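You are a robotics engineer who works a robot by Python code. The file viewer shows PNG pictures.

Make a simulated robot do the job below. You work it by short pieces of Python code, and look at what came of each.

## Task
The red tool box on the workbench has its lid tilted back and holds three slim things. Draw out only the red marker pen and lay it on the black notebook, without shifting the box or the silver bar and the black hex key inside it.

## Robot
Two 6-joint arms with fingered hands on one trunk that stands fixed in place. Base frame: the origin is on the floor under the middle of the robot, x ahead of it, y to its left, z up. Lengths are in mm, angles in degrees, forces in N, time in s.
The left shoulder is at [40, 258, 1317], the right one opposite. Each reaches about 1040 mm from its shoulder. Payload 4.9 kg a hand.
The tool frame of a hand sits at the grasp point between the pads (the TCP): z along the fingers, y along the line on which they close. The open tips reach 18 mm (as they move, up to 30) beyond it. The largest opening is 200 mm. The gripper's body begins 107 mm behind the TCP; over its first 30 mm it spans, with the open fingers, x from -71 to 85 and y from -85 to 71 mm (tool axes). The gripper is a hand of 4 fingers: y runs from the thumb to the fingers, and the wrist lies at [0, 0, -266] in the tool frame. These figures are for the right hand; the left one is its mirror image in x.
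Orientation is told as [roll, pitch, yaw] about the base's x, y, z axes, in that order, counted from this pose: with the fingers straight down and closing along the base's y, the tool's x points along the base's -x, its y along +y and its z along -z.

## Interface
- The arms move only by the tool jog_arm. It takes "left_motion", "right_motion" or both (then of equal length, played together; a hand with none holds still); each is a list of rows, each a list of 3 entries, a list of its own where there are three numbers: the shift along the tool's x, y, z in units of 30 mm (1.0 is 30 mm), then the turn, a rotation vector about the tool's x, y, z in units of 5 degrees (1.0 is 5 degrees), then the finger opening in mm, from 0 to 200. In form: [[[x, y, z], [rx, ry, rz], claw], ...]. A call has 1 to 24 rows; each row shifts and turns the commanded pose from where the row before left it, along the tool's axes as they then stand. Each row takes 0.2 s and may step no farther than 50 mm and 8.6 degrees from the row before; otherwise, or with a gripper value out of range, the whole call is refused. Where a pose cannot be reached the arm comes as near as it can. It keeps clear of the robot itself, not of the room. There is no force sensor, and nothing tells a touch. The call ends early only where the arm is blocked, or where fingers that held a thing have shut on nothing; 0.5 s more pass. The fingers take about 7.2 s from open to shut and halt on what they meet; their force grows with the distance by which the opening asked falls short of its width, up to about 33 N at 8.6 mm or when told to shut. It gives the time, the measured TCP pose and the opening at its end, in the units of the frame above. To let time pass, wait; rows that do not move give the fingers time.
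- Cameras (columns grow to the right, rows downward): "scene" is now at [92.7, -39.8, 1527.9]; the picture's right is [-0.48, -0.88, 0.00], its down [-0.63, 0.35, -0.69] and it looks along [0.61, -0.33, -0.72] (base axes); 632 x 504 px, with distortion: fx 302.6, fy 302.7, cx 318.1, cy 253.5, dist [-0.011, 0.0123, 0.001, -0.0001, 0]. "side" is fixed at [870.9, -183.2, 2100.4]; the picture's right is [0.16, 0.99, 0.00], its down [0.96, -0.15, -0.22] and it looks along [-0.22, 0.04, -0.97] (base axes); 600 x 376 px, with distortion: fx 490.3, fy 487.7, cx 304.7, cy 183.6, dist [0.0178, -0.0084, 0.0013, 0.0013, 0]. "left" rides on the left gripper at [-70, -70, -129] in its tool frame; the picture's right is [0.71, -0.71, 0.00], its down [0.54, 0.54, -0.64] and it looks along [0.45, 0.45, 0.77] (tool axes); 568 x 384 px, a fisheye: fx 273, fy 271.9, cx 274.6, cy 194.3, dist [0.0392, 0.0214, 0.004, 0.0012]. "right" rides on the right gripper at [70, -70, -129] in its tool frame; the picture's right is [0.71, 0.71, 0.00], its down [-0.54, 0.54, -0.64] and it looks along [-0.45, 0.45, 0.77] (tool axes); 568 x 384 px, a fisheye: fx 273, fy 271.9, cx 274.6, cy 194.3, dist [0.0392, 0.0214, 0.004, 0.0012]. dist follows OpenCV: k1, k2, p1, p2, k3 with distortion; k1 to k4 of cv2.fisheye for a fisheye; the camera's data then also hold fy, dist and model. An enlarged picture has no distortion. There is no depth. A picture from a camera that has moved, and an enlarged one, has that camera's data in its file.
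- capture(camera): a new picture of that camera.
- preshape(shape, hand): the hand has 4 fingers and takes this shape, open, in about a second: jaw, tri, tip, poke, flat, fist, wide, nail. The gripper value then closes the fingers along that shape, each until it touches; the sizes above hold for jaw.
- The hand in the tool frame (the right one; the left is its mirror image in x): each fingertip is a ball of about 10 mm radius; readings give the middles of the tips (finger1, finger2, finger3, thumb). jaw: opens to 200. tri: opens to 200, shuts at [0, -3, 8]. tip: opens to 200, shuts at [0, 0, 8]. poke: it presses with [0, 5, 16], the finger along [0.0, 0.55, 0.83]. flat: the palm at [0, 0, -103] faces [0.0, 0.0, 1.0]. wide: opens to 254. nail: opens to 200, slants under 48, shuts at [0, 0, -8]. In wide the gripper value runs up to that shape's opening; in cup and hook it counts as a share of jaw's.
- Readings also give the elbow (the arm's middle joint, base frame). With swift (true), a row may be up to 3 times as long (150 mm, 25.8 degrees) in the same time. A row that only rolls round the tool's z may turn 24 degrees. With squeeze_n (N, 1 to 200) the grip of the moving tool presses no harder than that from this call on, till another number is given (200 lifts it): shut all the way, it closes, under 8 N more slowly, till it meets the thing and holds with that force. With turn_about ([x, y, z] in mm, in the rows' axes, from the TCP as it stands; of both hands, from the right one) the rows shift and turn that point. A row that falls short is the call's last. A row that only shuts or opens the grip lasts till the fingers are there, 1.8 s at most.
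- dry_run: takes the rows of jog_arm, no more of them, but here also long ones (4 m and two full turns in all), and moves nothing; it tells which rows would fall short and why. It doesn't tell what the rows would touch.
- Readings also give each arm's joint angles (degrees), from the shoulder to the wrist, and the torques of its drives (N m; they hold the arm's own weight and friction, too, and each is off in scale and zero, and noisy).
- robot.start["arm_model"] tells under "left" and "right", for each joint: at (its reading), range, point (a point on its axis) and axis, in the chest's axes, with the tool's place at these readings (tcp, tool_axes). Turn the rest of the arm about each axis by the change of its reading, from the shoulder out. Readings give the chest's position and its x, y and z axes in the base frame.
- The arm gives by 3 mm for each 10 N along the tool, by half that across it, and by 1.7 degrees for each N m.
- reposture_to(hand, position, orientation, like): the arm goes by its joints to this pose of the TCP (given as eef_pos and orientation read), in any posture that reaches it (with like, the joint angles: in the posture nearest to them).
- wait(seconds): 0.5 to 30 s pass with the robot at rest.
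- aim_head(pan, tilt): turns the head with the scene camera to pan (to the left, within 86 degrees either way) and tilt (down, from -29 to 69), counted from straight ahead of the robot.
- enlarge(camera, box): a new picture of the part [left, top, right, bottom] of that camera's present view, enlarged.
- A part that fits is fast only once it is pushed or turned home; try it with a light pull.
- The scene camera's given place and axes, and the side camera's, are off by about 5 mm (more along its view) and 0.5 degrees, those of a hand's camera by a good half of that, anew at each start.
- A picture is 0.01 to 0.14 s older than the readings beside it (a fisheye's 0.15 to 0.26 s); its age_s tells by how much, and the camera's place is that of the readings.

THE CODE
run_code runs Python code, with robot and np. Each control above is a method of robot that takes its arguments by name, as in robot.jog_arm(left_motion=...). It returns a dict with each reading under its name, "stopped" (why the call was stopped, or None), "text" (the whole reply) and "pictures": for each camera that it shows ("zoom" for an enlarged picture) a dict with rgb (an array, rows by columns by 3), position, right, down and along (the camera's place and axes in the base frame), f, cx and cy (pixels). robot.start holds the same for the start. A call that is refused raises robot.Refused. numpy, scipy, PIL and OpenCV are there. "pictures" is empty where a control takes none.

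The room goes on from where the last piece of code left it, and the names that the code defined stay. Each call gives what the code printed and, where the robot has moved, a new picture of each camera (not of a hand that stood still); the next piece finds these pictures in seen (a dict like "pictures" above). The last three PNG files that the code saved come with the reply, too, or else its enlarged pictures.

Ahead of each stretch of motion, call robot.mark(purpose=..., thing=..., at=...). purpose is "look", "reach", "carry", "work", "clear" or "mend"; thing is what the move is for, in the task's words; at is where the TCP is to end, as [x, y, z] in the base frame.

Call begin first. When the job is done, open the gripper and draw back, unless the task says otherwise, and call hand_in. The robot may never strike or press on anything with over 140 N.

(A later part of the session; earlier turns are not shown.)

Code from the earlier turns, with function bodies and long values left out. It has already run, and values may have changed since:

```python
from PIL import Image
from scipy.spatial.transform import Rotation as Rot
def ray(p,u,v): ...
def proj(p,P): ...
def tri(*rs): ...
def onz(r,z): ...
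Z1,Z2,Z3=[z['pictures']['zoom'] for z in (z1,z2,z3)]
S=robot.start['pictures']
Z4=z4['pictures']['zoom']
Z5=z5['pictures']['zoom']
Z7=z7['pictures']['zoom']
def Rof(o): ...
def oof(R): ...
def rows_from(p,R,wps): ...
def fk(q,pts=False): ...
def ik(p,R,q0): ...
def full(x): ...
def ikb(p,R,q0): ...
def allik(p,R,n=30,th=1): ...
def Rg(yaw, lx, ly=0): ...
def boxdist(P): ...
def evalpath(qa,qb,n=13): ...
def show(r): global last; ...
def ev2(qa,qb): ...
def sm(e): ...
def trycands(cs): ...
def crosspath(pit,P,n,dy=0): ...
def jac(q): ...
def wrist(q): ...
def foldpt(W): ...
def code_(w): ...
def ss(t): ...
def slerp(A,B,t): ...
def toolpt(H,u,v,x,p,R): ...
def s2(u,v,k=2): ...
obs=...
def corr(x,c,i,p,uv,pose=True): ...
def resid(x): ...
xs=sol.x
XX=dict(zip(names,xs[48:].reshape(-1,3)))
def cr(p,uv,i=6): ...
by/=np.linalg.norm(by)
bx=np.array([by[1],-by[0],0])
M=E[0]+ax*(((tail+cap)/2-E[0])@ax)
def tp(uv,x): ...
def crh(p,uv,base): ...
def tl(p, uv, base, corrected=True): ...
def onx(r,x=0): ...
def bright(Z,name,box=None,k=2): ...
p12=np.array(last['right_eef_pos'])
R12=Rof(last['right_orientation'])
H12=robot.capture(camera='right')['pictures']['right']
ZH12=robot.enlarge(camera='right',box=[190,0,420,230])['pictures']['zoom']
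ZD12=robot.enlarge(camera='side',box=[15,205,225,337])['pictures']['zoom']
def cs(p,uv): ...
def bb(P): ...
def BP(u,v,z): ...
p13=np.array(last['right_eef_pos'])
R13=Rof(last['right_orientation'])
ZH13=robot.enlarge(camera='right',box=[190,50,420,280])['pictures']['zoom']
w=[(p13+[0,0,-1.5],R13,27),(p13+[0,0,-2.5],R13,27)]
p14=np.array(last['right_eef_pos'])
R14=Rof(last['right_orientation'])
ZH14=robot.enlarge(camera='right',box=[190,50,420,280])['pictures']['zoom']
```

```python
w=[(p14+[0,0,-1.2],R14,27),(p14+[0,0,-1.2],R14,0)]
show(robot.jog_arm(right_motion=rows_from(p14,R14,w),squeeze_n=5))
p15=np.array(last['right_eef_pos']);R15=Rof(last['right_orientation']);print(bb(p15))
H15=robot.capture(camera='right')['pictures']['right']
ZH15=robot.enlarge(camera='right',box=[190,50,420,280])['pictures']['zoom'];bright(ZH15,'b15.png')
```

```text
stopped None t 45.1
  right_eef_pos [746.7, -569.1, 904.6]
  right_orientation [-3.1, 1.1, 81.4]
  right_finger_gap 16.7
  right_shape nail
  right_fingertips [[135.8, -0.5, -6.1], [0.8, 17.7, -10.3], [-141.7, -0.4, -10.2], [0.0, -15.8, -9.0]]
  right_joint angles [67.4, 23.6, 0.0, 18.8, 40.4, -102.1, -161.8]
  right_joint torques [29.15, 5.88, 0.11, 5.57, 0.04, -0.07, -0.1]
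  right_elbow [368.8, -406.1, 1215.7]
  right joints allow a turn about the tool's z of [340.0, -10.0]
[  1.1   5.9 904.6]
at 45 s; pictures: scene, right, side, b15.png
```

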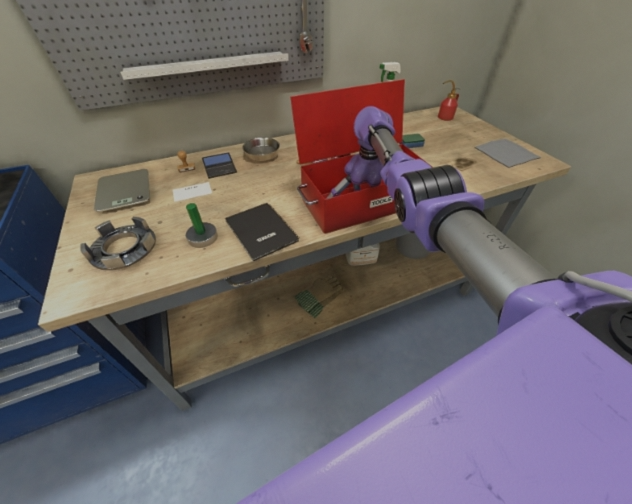

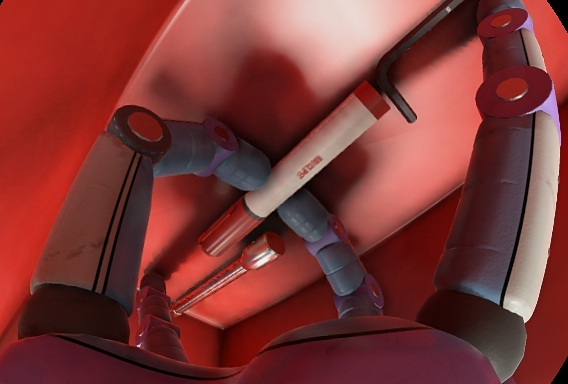

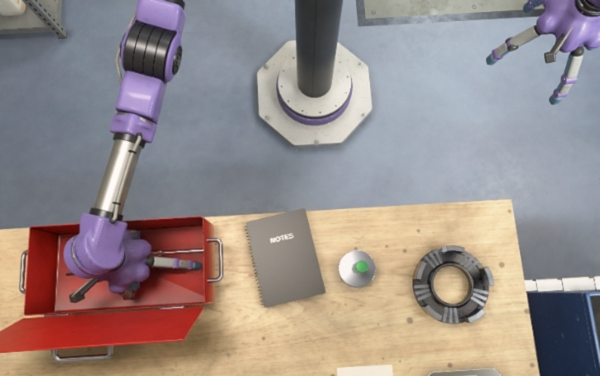

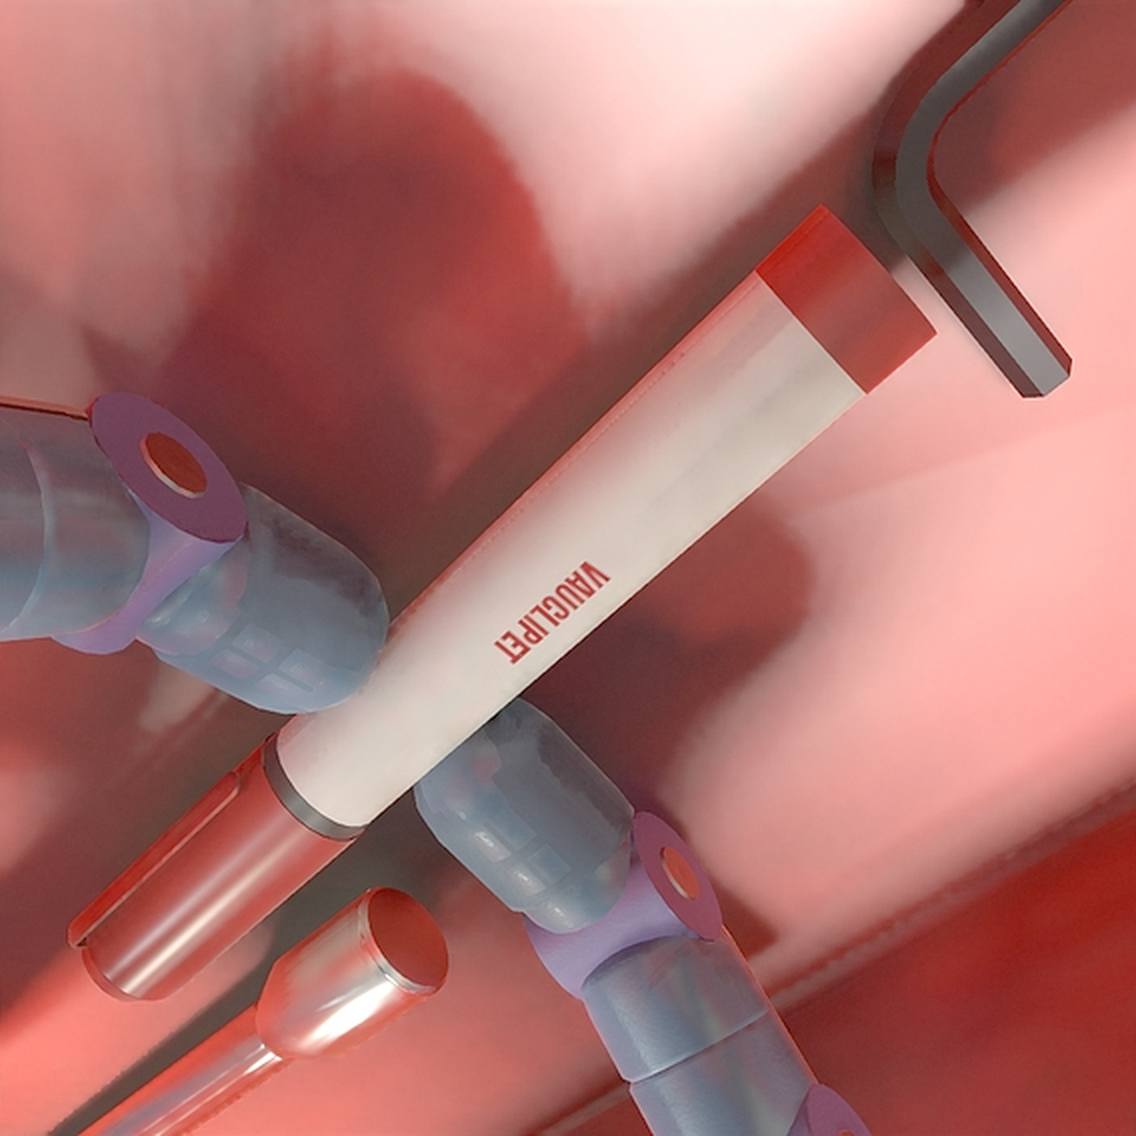

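```python
w=[(p15+bx*d+[0,0,z],R15,0) for d,z in ((0,4),(0,10),(.5,18),(1.5,26))]
robot.mark(purpose='carry',thing='red marker pen',at=w[-1][0].tolist())
show(robot.jog_arm(right_motion=rows_from(p15,R15,w)))
p16=np.array(last['right_eef_pos']);R16=Rof(last['right_orientation']);print(bb(p16))
H16=robot.capture(camera='right')['pictures']['right']
ZH16=robot.enlarge(camera='right',box=[190,50,420,280])['pictures']['zoom'];bright(ZH16,'b16.png')
```

```text
stopped None t 46.3
  right_eef_pos [747.5, -571.0, 928.1]
  right_orientation [-3.2, 1.5, 81.4]
  right_finger_gap 15.0
  right_shape nail
  right_fingertips [[120.8, -0.2, 4.9], [-0.6, 17.7, -9.1], [-124.1, 0.2, 1.6], [0.2, -15.5, -8.0]]
  right_joint angles [66.8, 23.8, 0.0, 23.3, 42.6, -107.3, -158.9]
  right_joint torques [34.3, 5.49, -0.46, 7.5, 0.21, -0.03, -0.15]
  right_elbow [365.8, -409.9, 1211.6]
  right joints allow a turn about the tool's z of [330.0, -10.0]
[  2.1   4.1 928.1]
at 46 s; pictures: scene, right, side, b16.png
```

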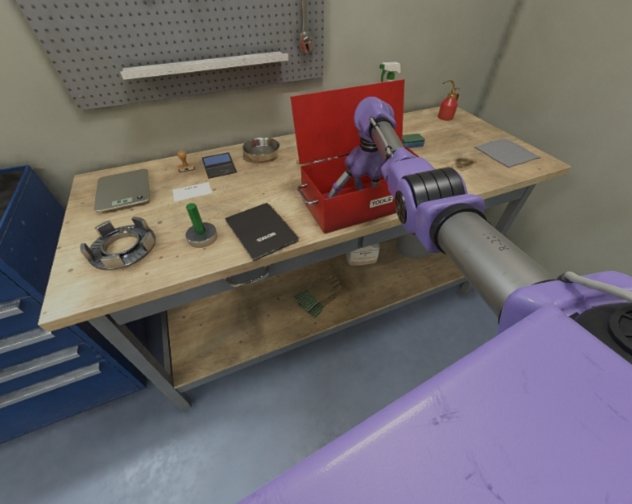

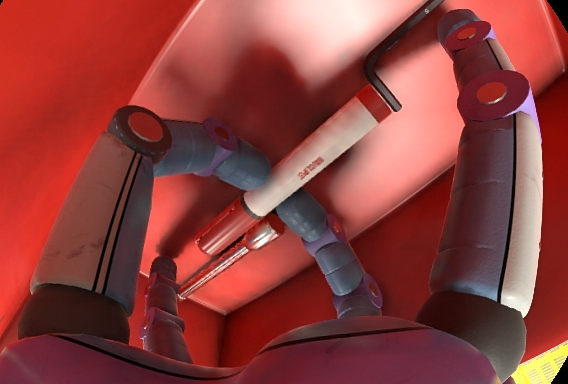

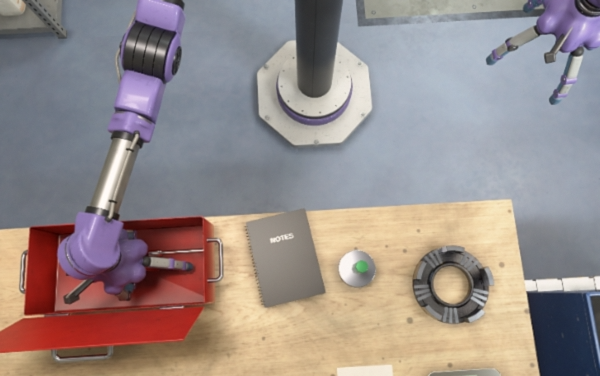

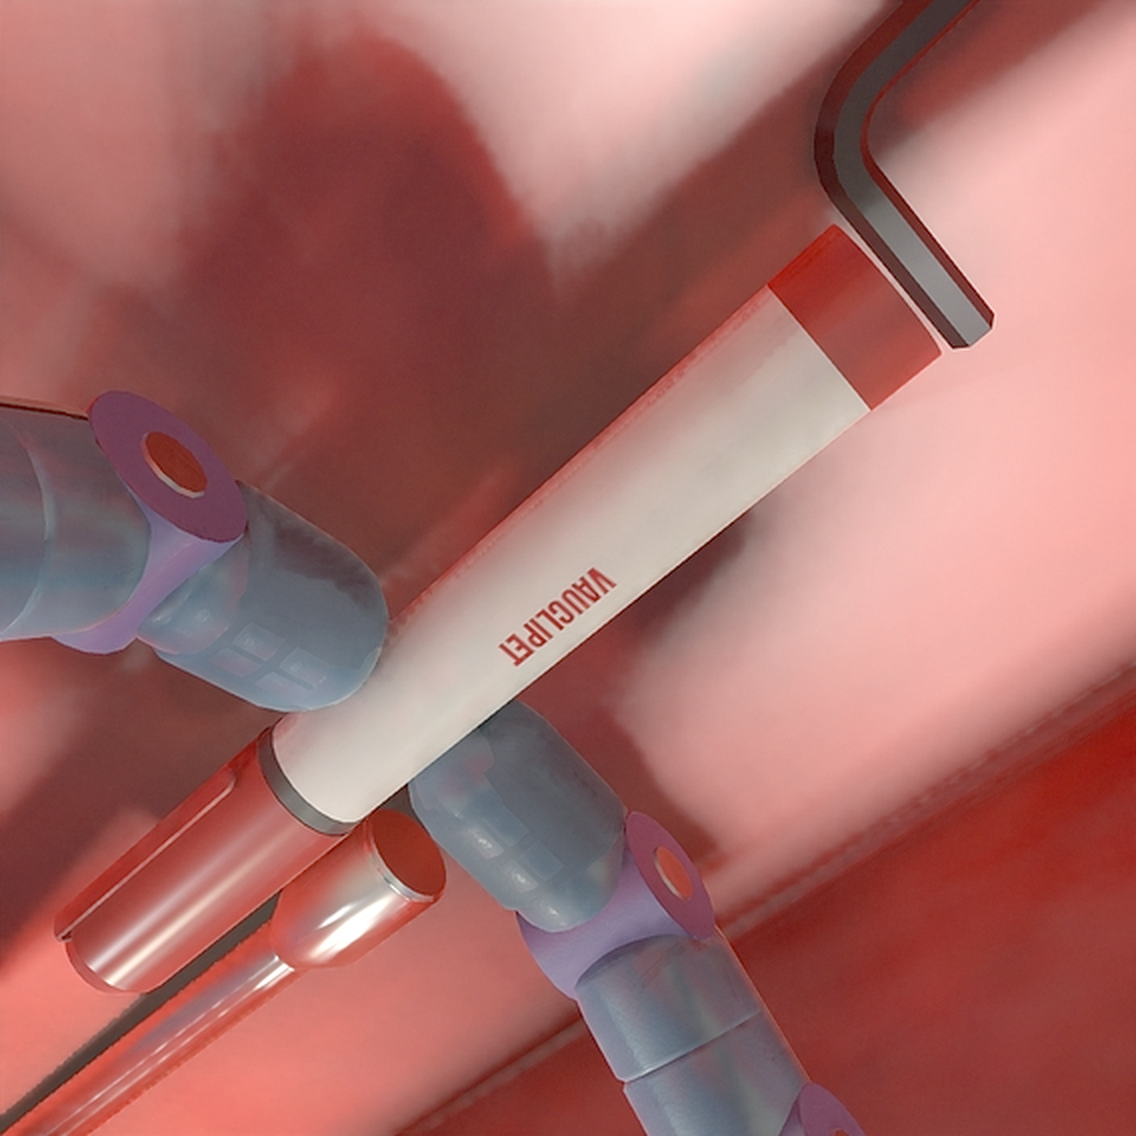

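```python
show(robot.wait(seconds=1.5))
H17=robot.capture(camera='right')['pictures']['right']
ZH17=robot.enlarge(camera='right',box=[190,50,420,280])['pictures']['zoom'];bright(ZH17,'b17.png')
for k,uv,z in (('green top',(493,224),1010),('base',(479,230),925)): print(k,onz(cs(Z4,uv),z))
print(tri(cs(Z4,(493,224)),(lambda r:(r[0],r[1]/np.linalg.norm(r[1])))(corr(xs,'scene',0,S['scene'],(191,206)))))
print('handle',onz(cs(Z4,(58,200)),990))
```

```text
stopped None t 47.8
  right_eef_pos [747.5, -571.0, 928.0]
  right_orientation [-3.2, 1.5, 81.4]
  right_finger_gap 15.0
  right_shape nail
  right_fingertips [[120.8, -0.2, 4.9], [-0.6, 17.7, -9.1], [-121.0, -0.1, 3.3], [0.2, -15.5, -8.0]]
  right_joint angles [66.8, 23.8, 0.0, 23.2, 42.6, -107.3, -158.9]
  right_joint torques [33.89, 6.89, 0.12, 7.68, 0.29, 0.02, -0.07]
  right_elbow [365.8, -409.9, 1211.6]
green top [ 833.7  -52.3 1010. ]
base [833.4 -53.2 925. ]
(array([ 834. ,  -52.4, 1016.7]), [0.7, 0.7])
handle [ 767.3 -353.2  990. ]
at 48 s; pictures: scene, side, b17.png
```

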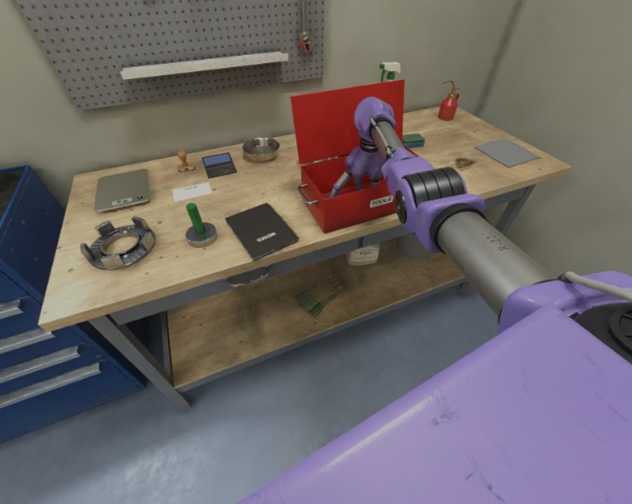

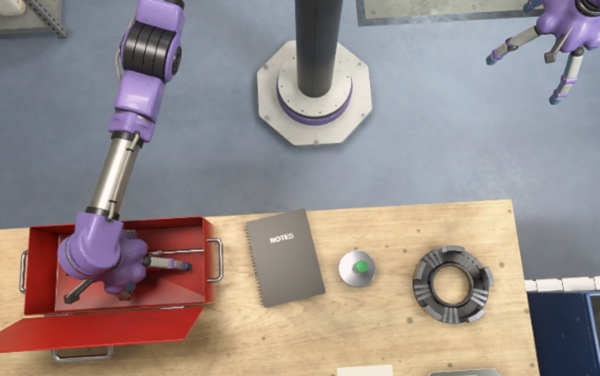

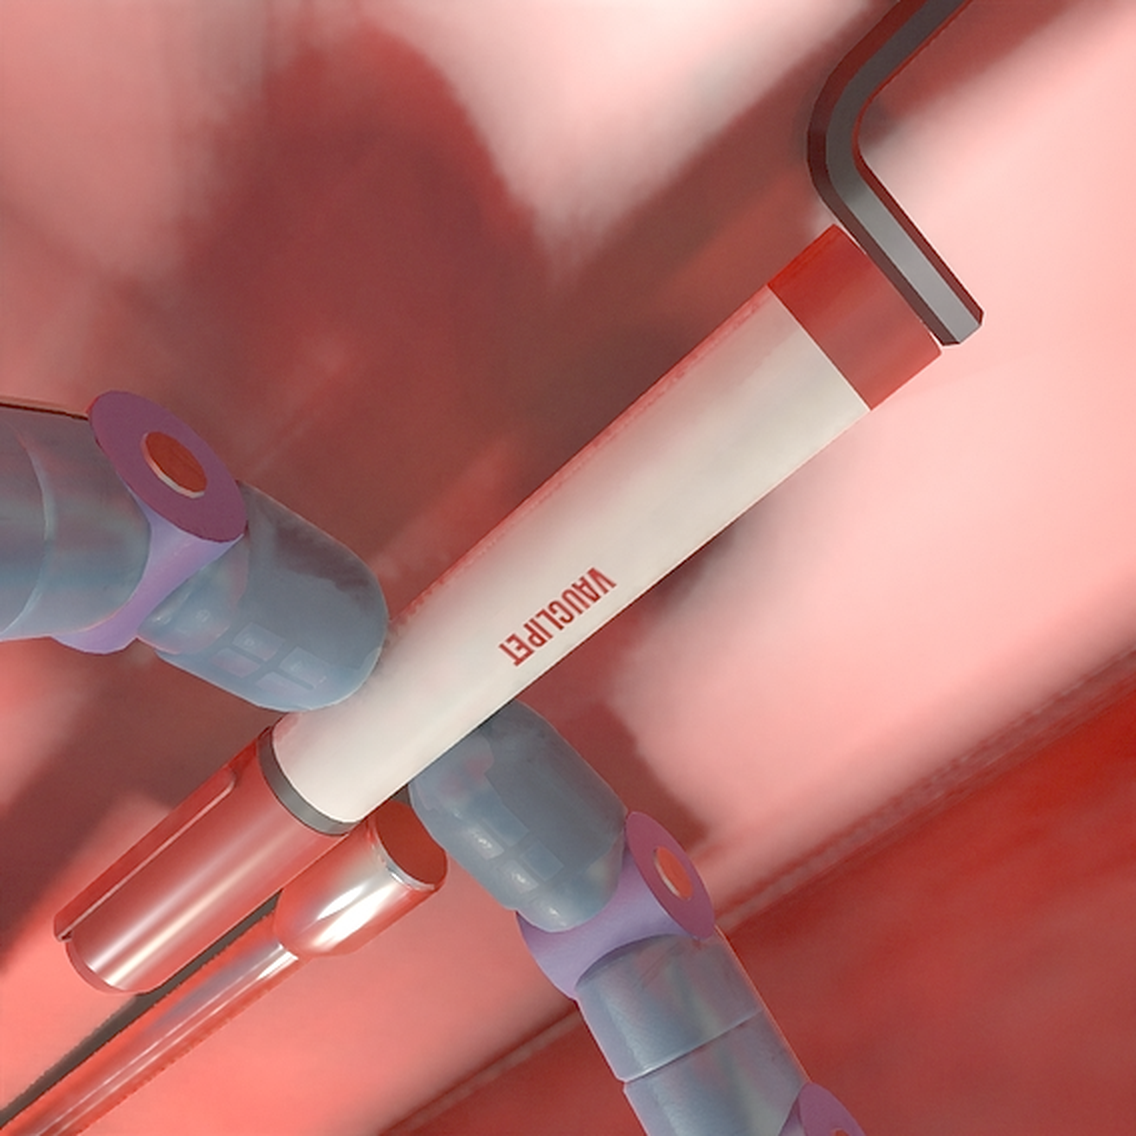

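```python
p17=np.array(last['right_eef_pos']);R17=Rof(last['right_orientation'])
NC=np.mean([XX[k] for k in('nba','nbb','nbc','nbd')],0);print(NC)
Rn=Rof([0,0,4.5]);Pn=np.array([NC[0],NC[1],950.])
w=[];n=24
for i in range(1,n+1):
    P=p17+bx*1.0;s=ss((i-6.5)/14.5);P[:2]+=(Pn-P)[:2]*s
    P[2]=p17[2]+(1078-p17[2])*ss(i/9)+(950-1078)*ss((i-16)/8)
    R=slerp(R17,Rn,ss((i-7.5)/14.5));w.append((P,R,0))
    pts=P+np.array([[121,0,4],[-121,0,4],[0,74,-50],[0,-74,-50],[0,50,-15],[0,-50,-15],[75,-75,-130],[70,0,-6],[-66,0,-6]])@R.T
    print(i,P,oof(R),boxdist(pts).min().round()-10)
rows=rows_from(p17,R17,w)
print(max(np.linalg.norm(r[0])*30 for r in rows),max(np.linalg.norm(r[1])*5 for r in rows))
print(robot.dry_run(right_motion=rows)['text'])
```

```text
[ 778.9 -216.6  909.5]
1 [ 748.5 -571.1  933.1] [-3.2  1.5 81.4] -10.0
2 [ 748.5 -571.1  946.9] [-3.2  1.5 81.4] -10.0
3 [ 748.5 -571.1  966.9] [-3.2  1.5 81.4] -10.0
4 [ 748.5 -571.1  990.6] [-3.2  1.5 81.4] -10.0
5 [ 748.5 -571.1 1015.4] [-3.2  1.5 81.4] -10.0
6 [ 748.5 -571.1 1039.1] [-3.2  1.5 81.4] -10.0
7 [ 748.6 -569.9 1059.1] [-3.2  1.5 81.4] -4.0
8 [ 749.4 -560.5 1072.9] [-3.2  1.5 81.1] 10.0
9 [ 750.9 -543.1 1078. ] [-3.1  1.4 79.1] 15.0
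10 [ 752.9 -519.1 1078. ] [-3.1  1.2 75.3] 15.0
11 [ 755.5 -489.9 1078. ] [-2.9  1.  70.1] 17.0
12 [ 758.3 -456.8 1078. ] [-2.7  0.8 63.8] 20.0
13 [ 761.3 -421.3 1078. ] [-2.4  0.5 56.6] 19.0
14 [ 764.5 -384.7 1078. ] [-2.1  0.3 48.9] 19.0
15 [ 767.6 -348.5 1078. ] [-1.8  0.2 41. ] 18.0
16 [ 770.5 -314.  1078. ] [-1.4  0.  33.1] 18.0
17 [ 773.2 -282.6 1072.5] [-1.  -0.1 25.6] 32.0
18 [ 775.5 -255.8 1058. ] [-0.7 -0.1 18.8] 67.0
19 [ 777.3 -235.  1037.5] [-0.4 -0.1 13. ] 77.0
20 [ 778.4 -221.4 1014. ] [-0.2 -0.   8.5] 80.0
21 [ 778.9 -216.6  990.5] [-0.1 -0.   5.5] 58.0
22 [ 778.9 -216.6  970. ] [-0.   0.   4.5] 37.0
23 [ 778.9 -216.6  955.5] [-0.   0.   4.5] 22.0
24 [ 778.9 -216.6  950. ] [-0.   0.   4.5] 17.0
36.704417451166705 7.944494294579229
every row is in reach
right fingertips at the last pose, as now bent (base frame): [[659.0, -224.0, 947.0], [778.0, -198.0, 959.0], [901.0, -205.0, 947.0], [781.0, -231.0, 958.0]]
at 48 s; pictures: scene, side
```

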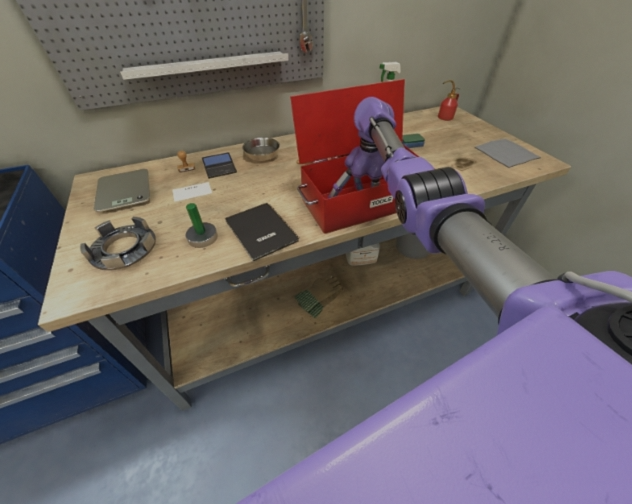

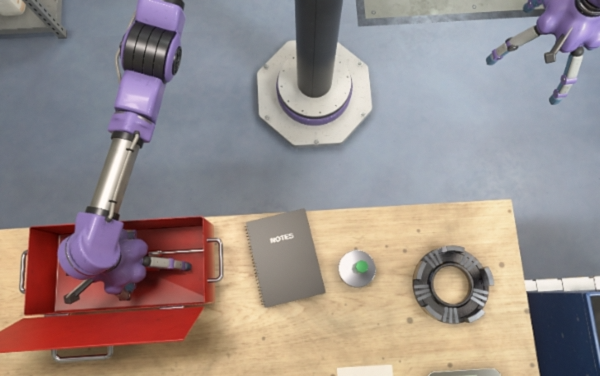

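```python
w=[];q=np.array(last['right_joint angles']);Q=[]
for i in range(1,n+1):
    P=p17+bx*1.0;P[1]+=(Pn-P)[1]*ss((i-6.5)/14.5);P[0]+=(Pn-P)[0]*ss((i-13)/9)
    P[2]=p17[2]+(1085-p17[2])*ss(i/9)+(950-1085)*ss((i-16)/8)
    R=slerp(R17,Rn,ss((i-7.5)/14.5));w.append((P,R,0));q,c=ikb(P,R,q);Q.append(q)
print(np.min(Q,0),np.max(Q,0))
rows=rows_from(p17,R17,w);t=robot.dry_run(right_motion=rows)['text'].split('\n')[0];print(t)
if 'every row' in t:
    robot.mark(purpose='carry',thing='red marker pen',at=Pn.tolist())
    show(robot.jog_arm(right_motion=rows))
    p18=np.array(last['right_eef_pos']);R18=Rof(last['right_orientation'])
    H18=robot.capture(camera='right')['pictures']['right']
    Image.fromarray(H18['rgb']).resize((1420,960),Image.LANCZOS).save('h18.png')
    ZS18=robot.enlarge(camera='scene',box=[195,150,345,270])['pictures']['zoom'];bright(ZS18,'s18.png')
```

```text
[  61.8   -3.5    0.    23.1   42.6 -164.  -158.9] [  73.    24.7    0.    55.    76.6 -107.7  -41.9]
every row is in reach
stopped None t 53.1
  right_eef_pos [778.7, -215.4, 950.8]
  right_orientation [0.5, 0.1, 4.8]
  right_finger_gap 15.2
  right_shape nail
  right_fingertips [[120.8, -0.2, 4.9], [0.1, 15.9, -9.6], [-120.6, 0.5, 3.9], [0.2, -15.5, -8.0]]
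  right_joint angles [61.8, -3.3, 0.0, 39.6, 44.0, -126.9, -47.0]
  right_joint torques [35.83, -2.97, 0.15, 7.67, 0.35, -0.16, -0.08]
  right_elbow [383.7, -236.7, 1171.7]
  right joints allow a turn about the tool's z of [210.0, -120.0]
at 53 s; pictures: scene, right, side, h18.png, s18.png
```

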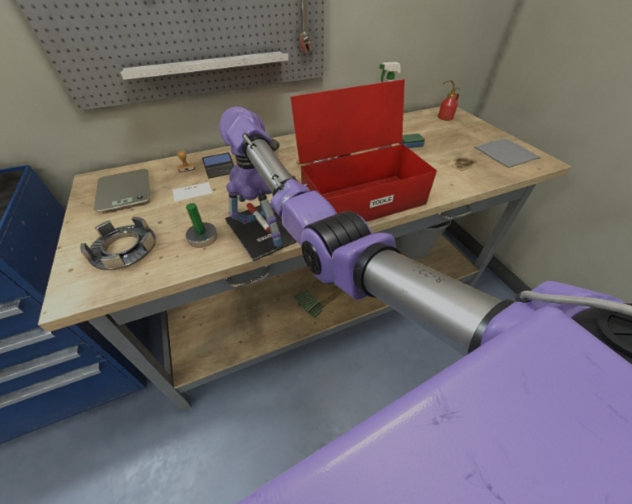

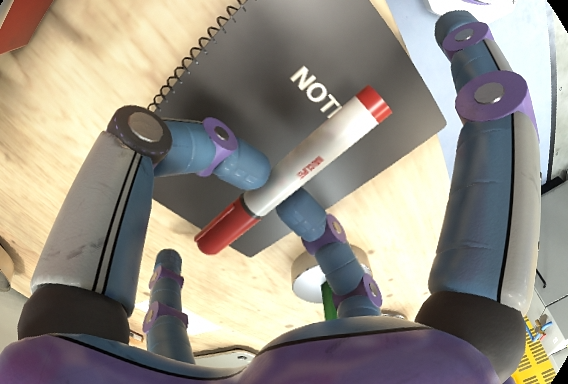

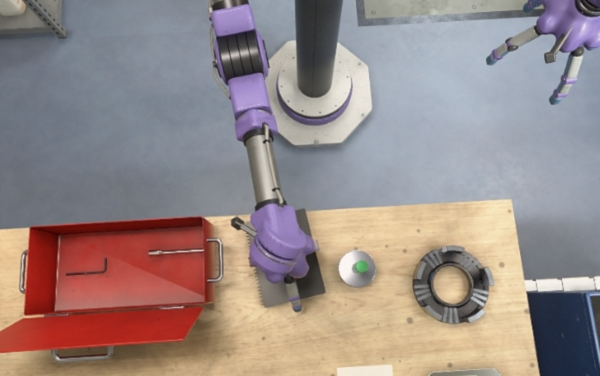

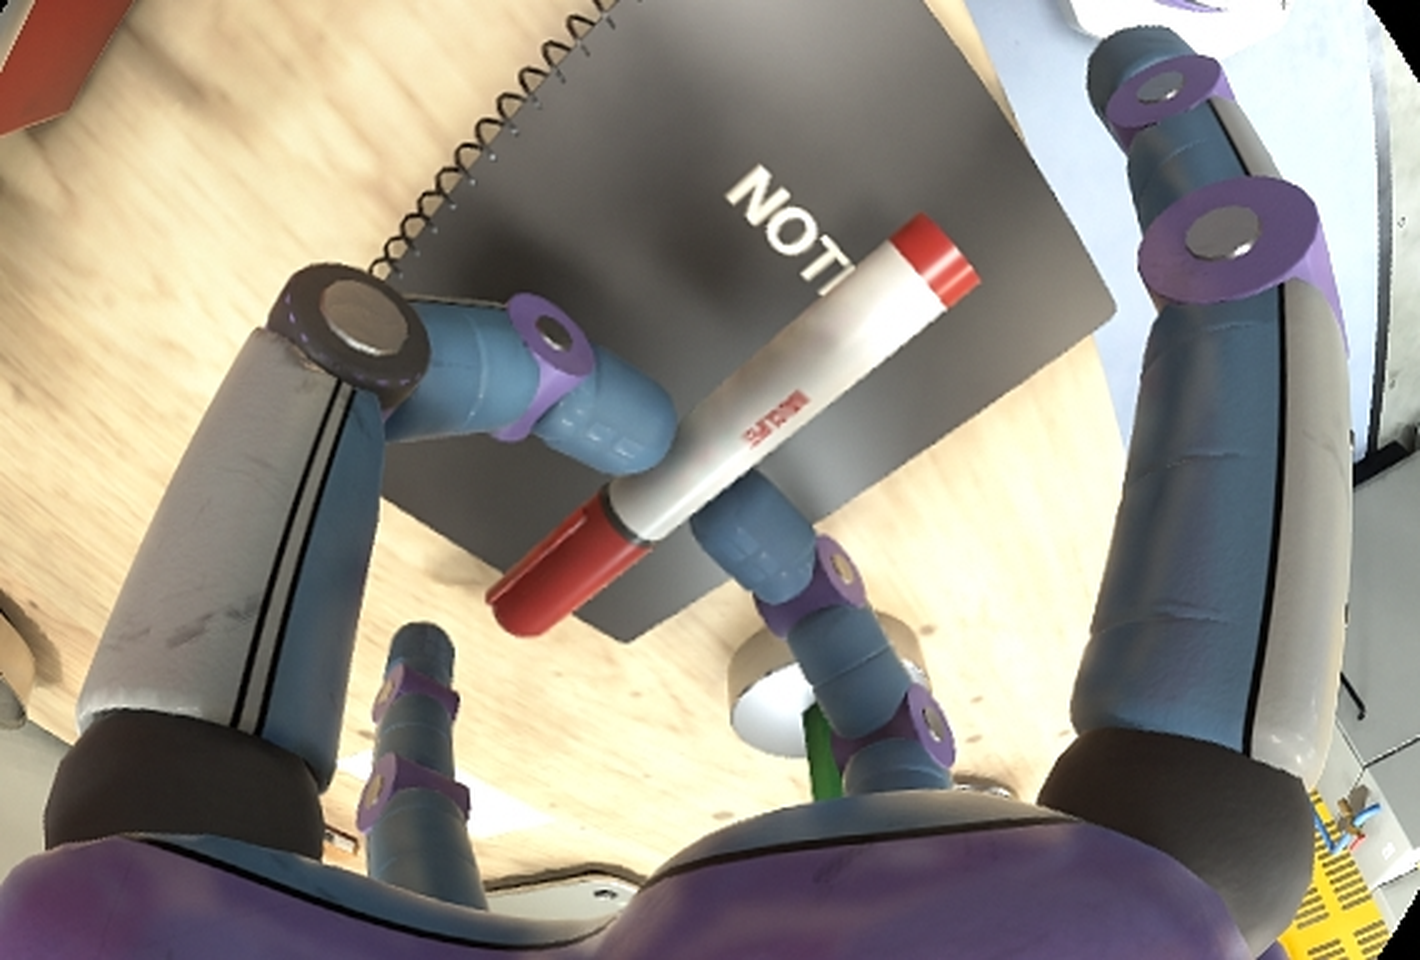

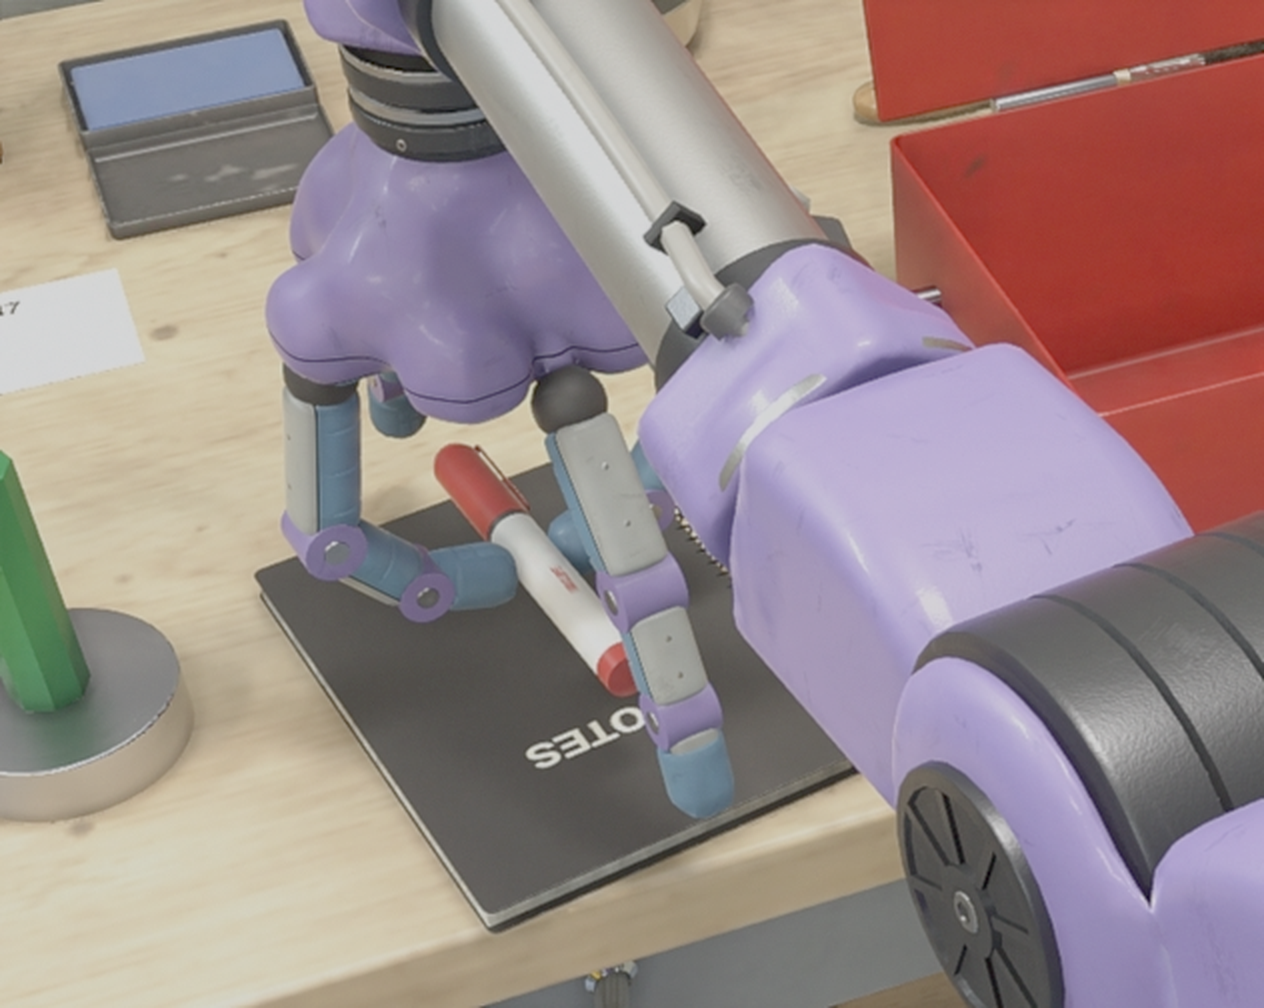

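```python
def cc(c,p,uv):
    o,d=corr(xs,c,0,p,uv);return o,d/np.linalg.norm(d)
for k,uv in (('nbb',(1119,312)),('nbc',(627,645))):
    r_=crh(H18,s2(*uv,2.5),H18);print(k,XX[k],onz(r_,909.5),tri(r_,*[cc(c,p,u) for c,i,p,u in obs[k] if c!='hand']))
print('tail',tri(crh(H18,s2(949,245,2.5),H18),cc('scene',ZS18,s2(626,678))),'cap',tri(crh(H18,s2(520,615,2.5),H18),cc('scene',ZS18,s2(452,459))))
print('tail',onx(tl(H18,s2(949,245,2.5),H18),70),'cap',onx(tl(H18,s2(520,615,2.5),H18),-65))
o,d=cc('scene',Z5,(220,436));P=XX['nbb'];t_=((P-o)[:2]@d[:2])/(d[:2]@d[:2]);o2,d2=cc('scene',Z5,(218,424));t2=((P-o2)[:2]@d2[:2])/(d2[:2]@d2[:2]);print('thickness',(o2+d2*t2-o-d*t_))
```

```text
nbb [ 669.5 -151.3  909.3] [ 669.9 -147.7  909.5] (array([ 669.5, -150.6,  910.8]), [1.7, 0.5, 1.4])
nbc [ 877.2 -134.5  910. ] [ 880.8 -130.2  909.5] (array([ 877. , -134.2,  911.8]), [1.4, 0.8, 1.4])
tail (array([ 708.8, -221. ,  953.5]), [0.4, 0.4]) cap (array([ 840.1, -208.1,  962.3]), [1.3, 1.3])
tail [ 70.  -17.8 -35.3] cap [-65.    4.   -8.3]
thickness [-0.1 -0.3  8.5]
at 53 s; pictures: none, as the robot has not moved
```

```python
Pd=np.array([779,-215.5,914.5])
w=[(p18+(Pd-p18)*t,slerp(R18,Rn,t),0) for t in (.15,.42,.67,.84,.94,1)]
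robot.mark(purpose='carry',thing='red marker pen',at=Pd.tolist())
show(robot.jog_arm(right_motion=rows_from(p18,R18,w)))
p19=np.array(last['right_eef_pos']);R19=Rof(last['right_orientation'])
ZH19=robot.enlarge(camera='right',box=[190,50,420,280])['pictures']['zoom']
ZS19=robot.enlarge(camera='scene',box=[210,180,320,268])['pictures']['zoom']
```

```text
stopped None t 54.6
  right_eef_pos [779.1, -213.8, 913.4]
  right_orientation [0.0, -0.2, 4.4]
  right_finger_gap 15.2
  right_shape nail
  right_fingertips [[120.8, -0.2, 4.9], [0.1, 15.9, -9.6], [-120.6, 0.5, 3.9], [0.2, -15.5, -8.0]]
  right_joint angles [60.8, -3.5, 0.0, 36.2, 39.0, -119.6, -50.9]
  right_joint torques [34.67, -4.48, -0.55, 6.71, 0.19, -0.08, -0.04]
  right_elbow [381.0, -233.9, 1163.7]
  right joints allow a turn about the tool's z of [220.0, -120.0]
at 55 s; pictures: scene, right, side, 354_zoom.png, 355_zoom.png
```

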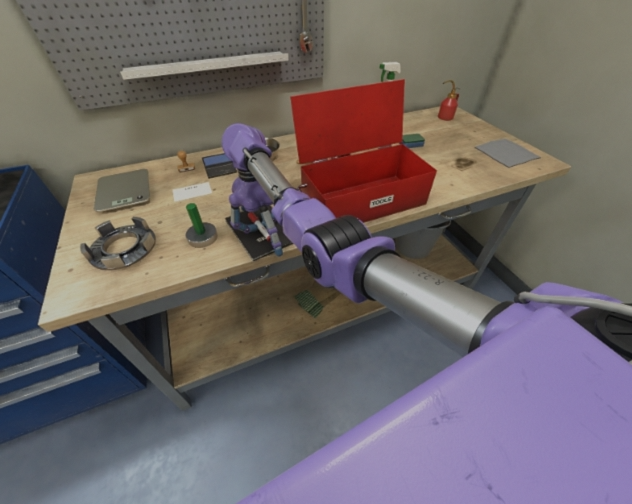

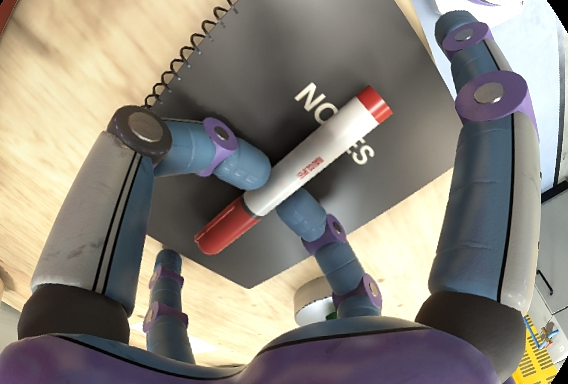

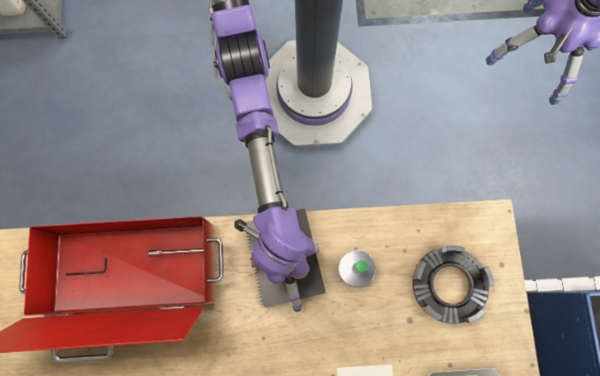

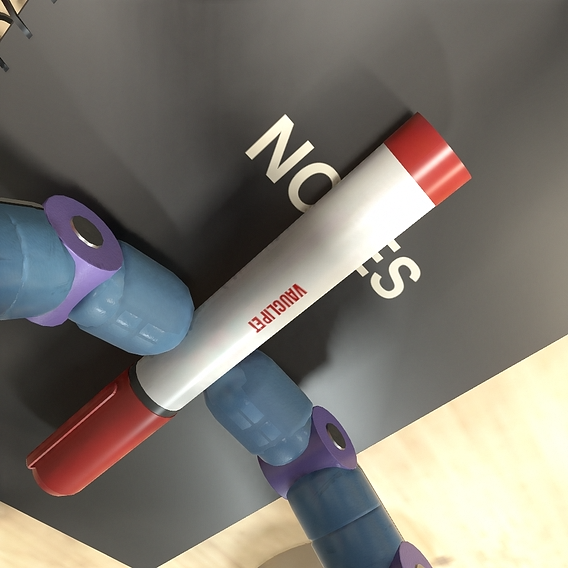

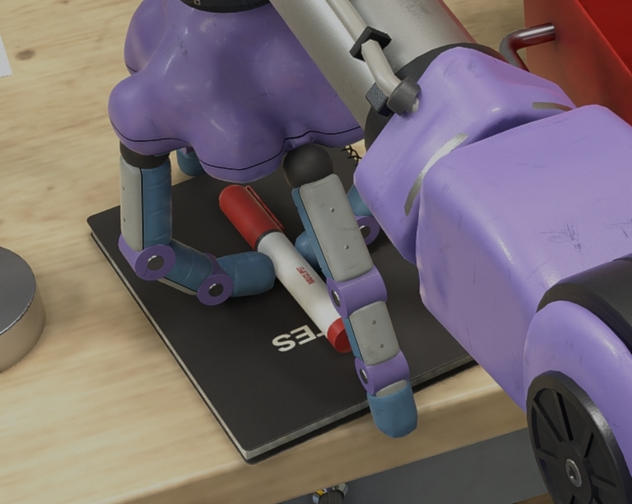

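```python
robot.mark(purpose='clear',thing='red marker pen',at=p19.tolist())
show(robot.jog_arm(right_motion=[[[0,0,0],[0,0,0],34]]))
p20=np.array(last['right_eef_pos']);R20=Rof(last['right_orientation'])
ZH20=robot.enlarge(camera='right',box=[190,50,420,280])['pictures']['zoom']
ZS20=robot.enlarge(camera='scene',box=[210,180,320,268])['pictures']['zoom']
```

```text
stopped None t 55.9
  right_eef_pos [779.2, -213.6, 913.2]
  right_orientation [0.0, -0.2, 4.4]
  right_finger_gap 36.5
  right_shape nail
  right_fingertips [[141.1, 0.2, -9.4], [0.0, 24.3, -10.4], [-142.3, -0.3, -10.4], [-0.3, -27.6, -8.4]]
  right_joint angles [60.8, -3.5, 0.0, 36.2, 38.9, -119.6, -50.9]
  right_joint torques [34.7, -3.15, 0.42, 7.14, 0.12, -0.03, -0.14]
  right_elbow [379.7, -232.2, 1163.3]
  right joints allow a turn about the tool's z of [220.0, -120.0]
at 56 s; pictures: scene, right, side, 358_zoom.png, 359_zoom.png
```

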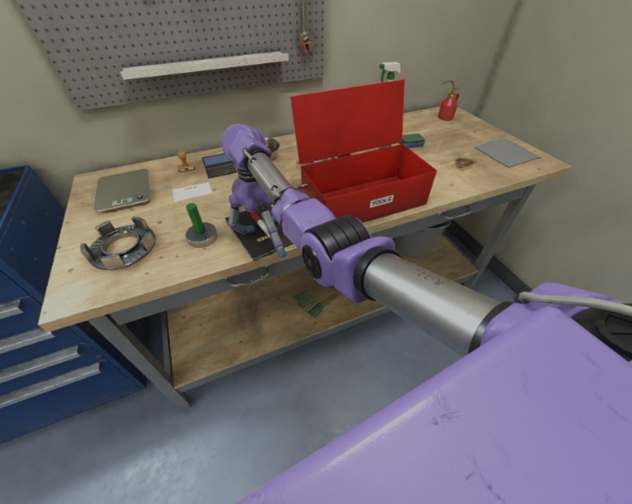

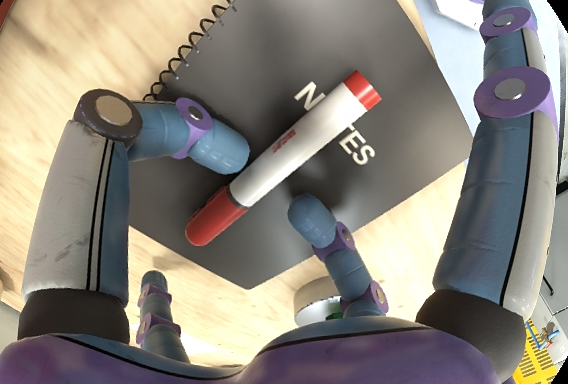

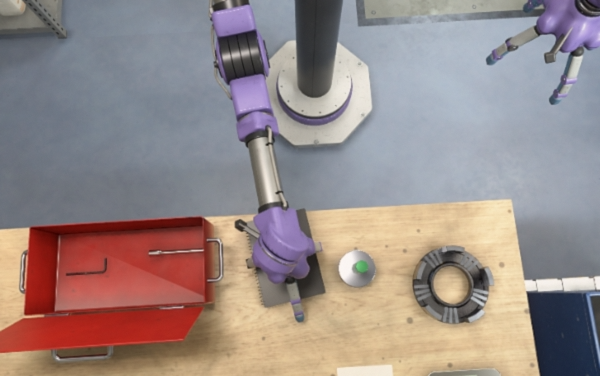

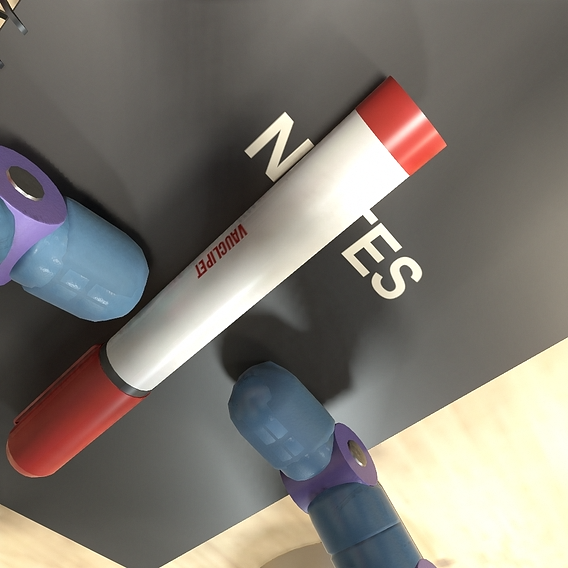

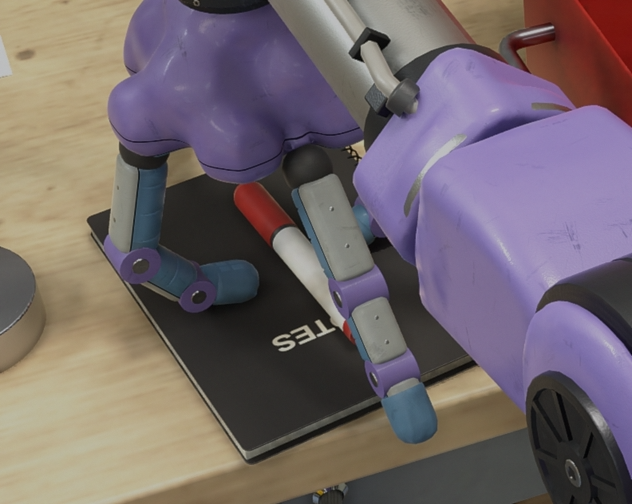

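```python
show(robot.wait(seconds=1.0))
ZH21=robot.enlarge(camera='right',box=[190,50,420,280])['pictures']['zoom']
robot.wait(seconds=.5)
ZH22=robot.enlarge(camera='right',box=[190,50,420,280])['pictures']['zoom']
```

```text
stopped None t 56.9
  right_eef_pos [779.3, -213.6, 913.8]
  right_orientation [0.0, -0.2, 4.4]
  right_finger_gap 33.6
  right_shape nail
  right_fingertips [[146.2, 0.0, -13.8], [0.2, 27.5, -8.2], [-146.3, 0.5, -13.6], [0.3, -25.7, -8.2]]
  right_joint angles [60.8, -3.5, 0.0, 36.3, 39.0, -119.7, -50.8]
  right_joint torques [34.85, -4.41, -0.08, 6.81, 0.25, -0.25, -0.06]
  right_elbow [379.6, -238.2, 1163.5]
at 57 s; pictures: scene, side, 362_zoom.png, 364_zoom.png
```

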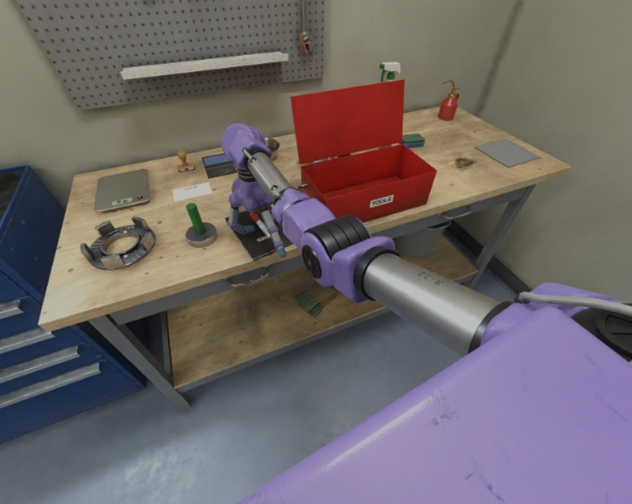

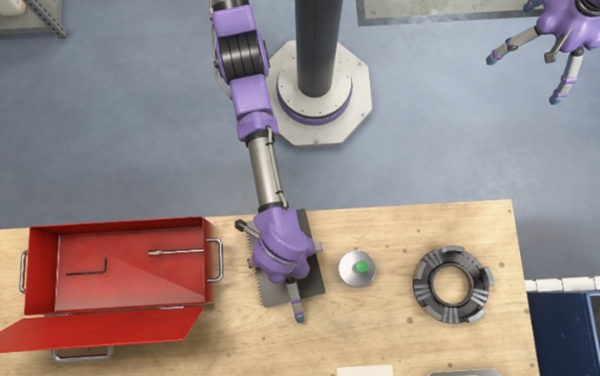

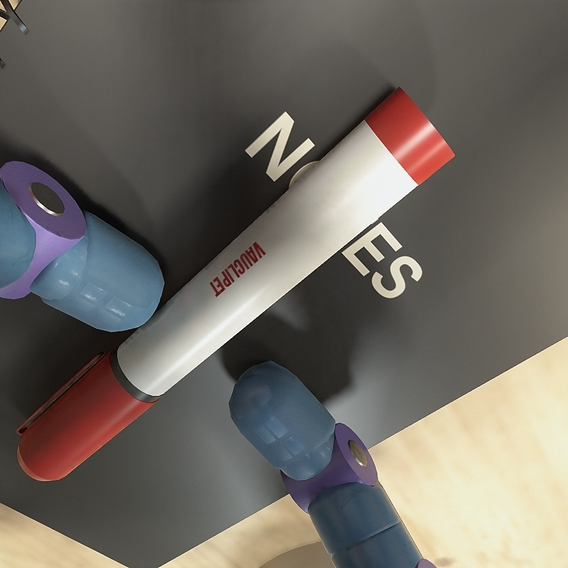

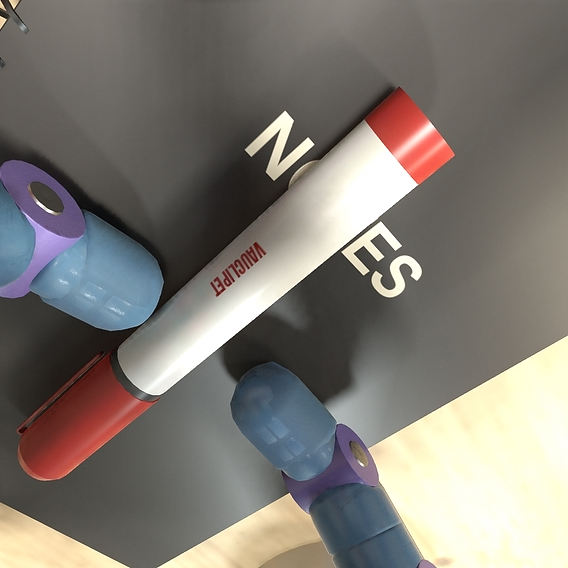

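```python
p21=np.array(last['right_eef_pos']);R21=Rof(last['right_orientation'])
Pe=np.array([660,-225,1040.]);Re=Rot.from_rotvec([0,-20,0],degrees=True).as_matrix()@R21
a=p21-R21[:,1]*3.5
w=[(p21-R21[:,1]*2+[0,0,2],R21,34),(a+[0,0,6],R21,34),(a+[0,0,15],R21,34),(a+[0,0,28],R21,34),(a+[0,0,44],R21,38)]
b=w[-1][0];n=12
for i in range(1,n+1):
    t=i/n;P=b.copy();P[:2]+=(Pe-b)[:2]*ss(t);P[2]+=(Pe-b)[2]*(1-(1-t)**2.3);w.append((P,slerp(R21,Re,ss(t)),38+5.5*i))
rows=rows_from(p21,R21,w);t=robot.dry_run(right_motion=rows)['text'].split('\n')[0];print(t)
if 'every row' in t:
    robot.mark(purpose='clear',thing='red marker pen',at=Pe.tolist())
    show(robot.jog_arm(right_motion=rows,squeeze_n=200))
    E1=robot.enlarge(camera='side',box=[0,200,240,370])['pictures']['zoom']
    E4=robot.enlarge(camera='side',box=[215,195,385,315])['pictures']['zoom']
    E2=robot.enlarge(camera='side',box=[55,225,215,305])['pictures']['zoom']
    Image.fromarray(np.vstack([np.hstack([Z1['rgb'],E1['rgb']]),np.hstack([Z4['rgb'],E4['rgb']])])).save('cmp.png')
    Image.fromarray((Z2['rgb']//2+E2['rgb']//2).astype('uint8')).resize((1200,754)).save('blend.png')
```

```text
every row is in reach
stopped None t 61.2
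  right_eef_pos [661.7, -224.4, 1039.9]
  right_orientation [-1.8, -20.0, 4.5]
  right_finger_gap 103.2
  right_shape nail
  right_fingertips [[146.2, 0.0, -13.8], [-0.3, 61.3, 8.8], [-146.3, 0.5, -13.6], [1.0, -60.8, 7.5]]
  right_joint angles [33.4, -6.3, 0.0, 103.0, 61.2, -157.4, -27.7]
  right_joint torques [25.74, -4.99, -0.43, 5.58, 0.32, -0.05, -0.03]
  right_elbow [275.0, -216.5, 1027.4]
  right joints allow a turn about the tool's z of [200.0, -140.0]
at 61 s; pictures: scene, right, side, cmp.png, blend.png
```

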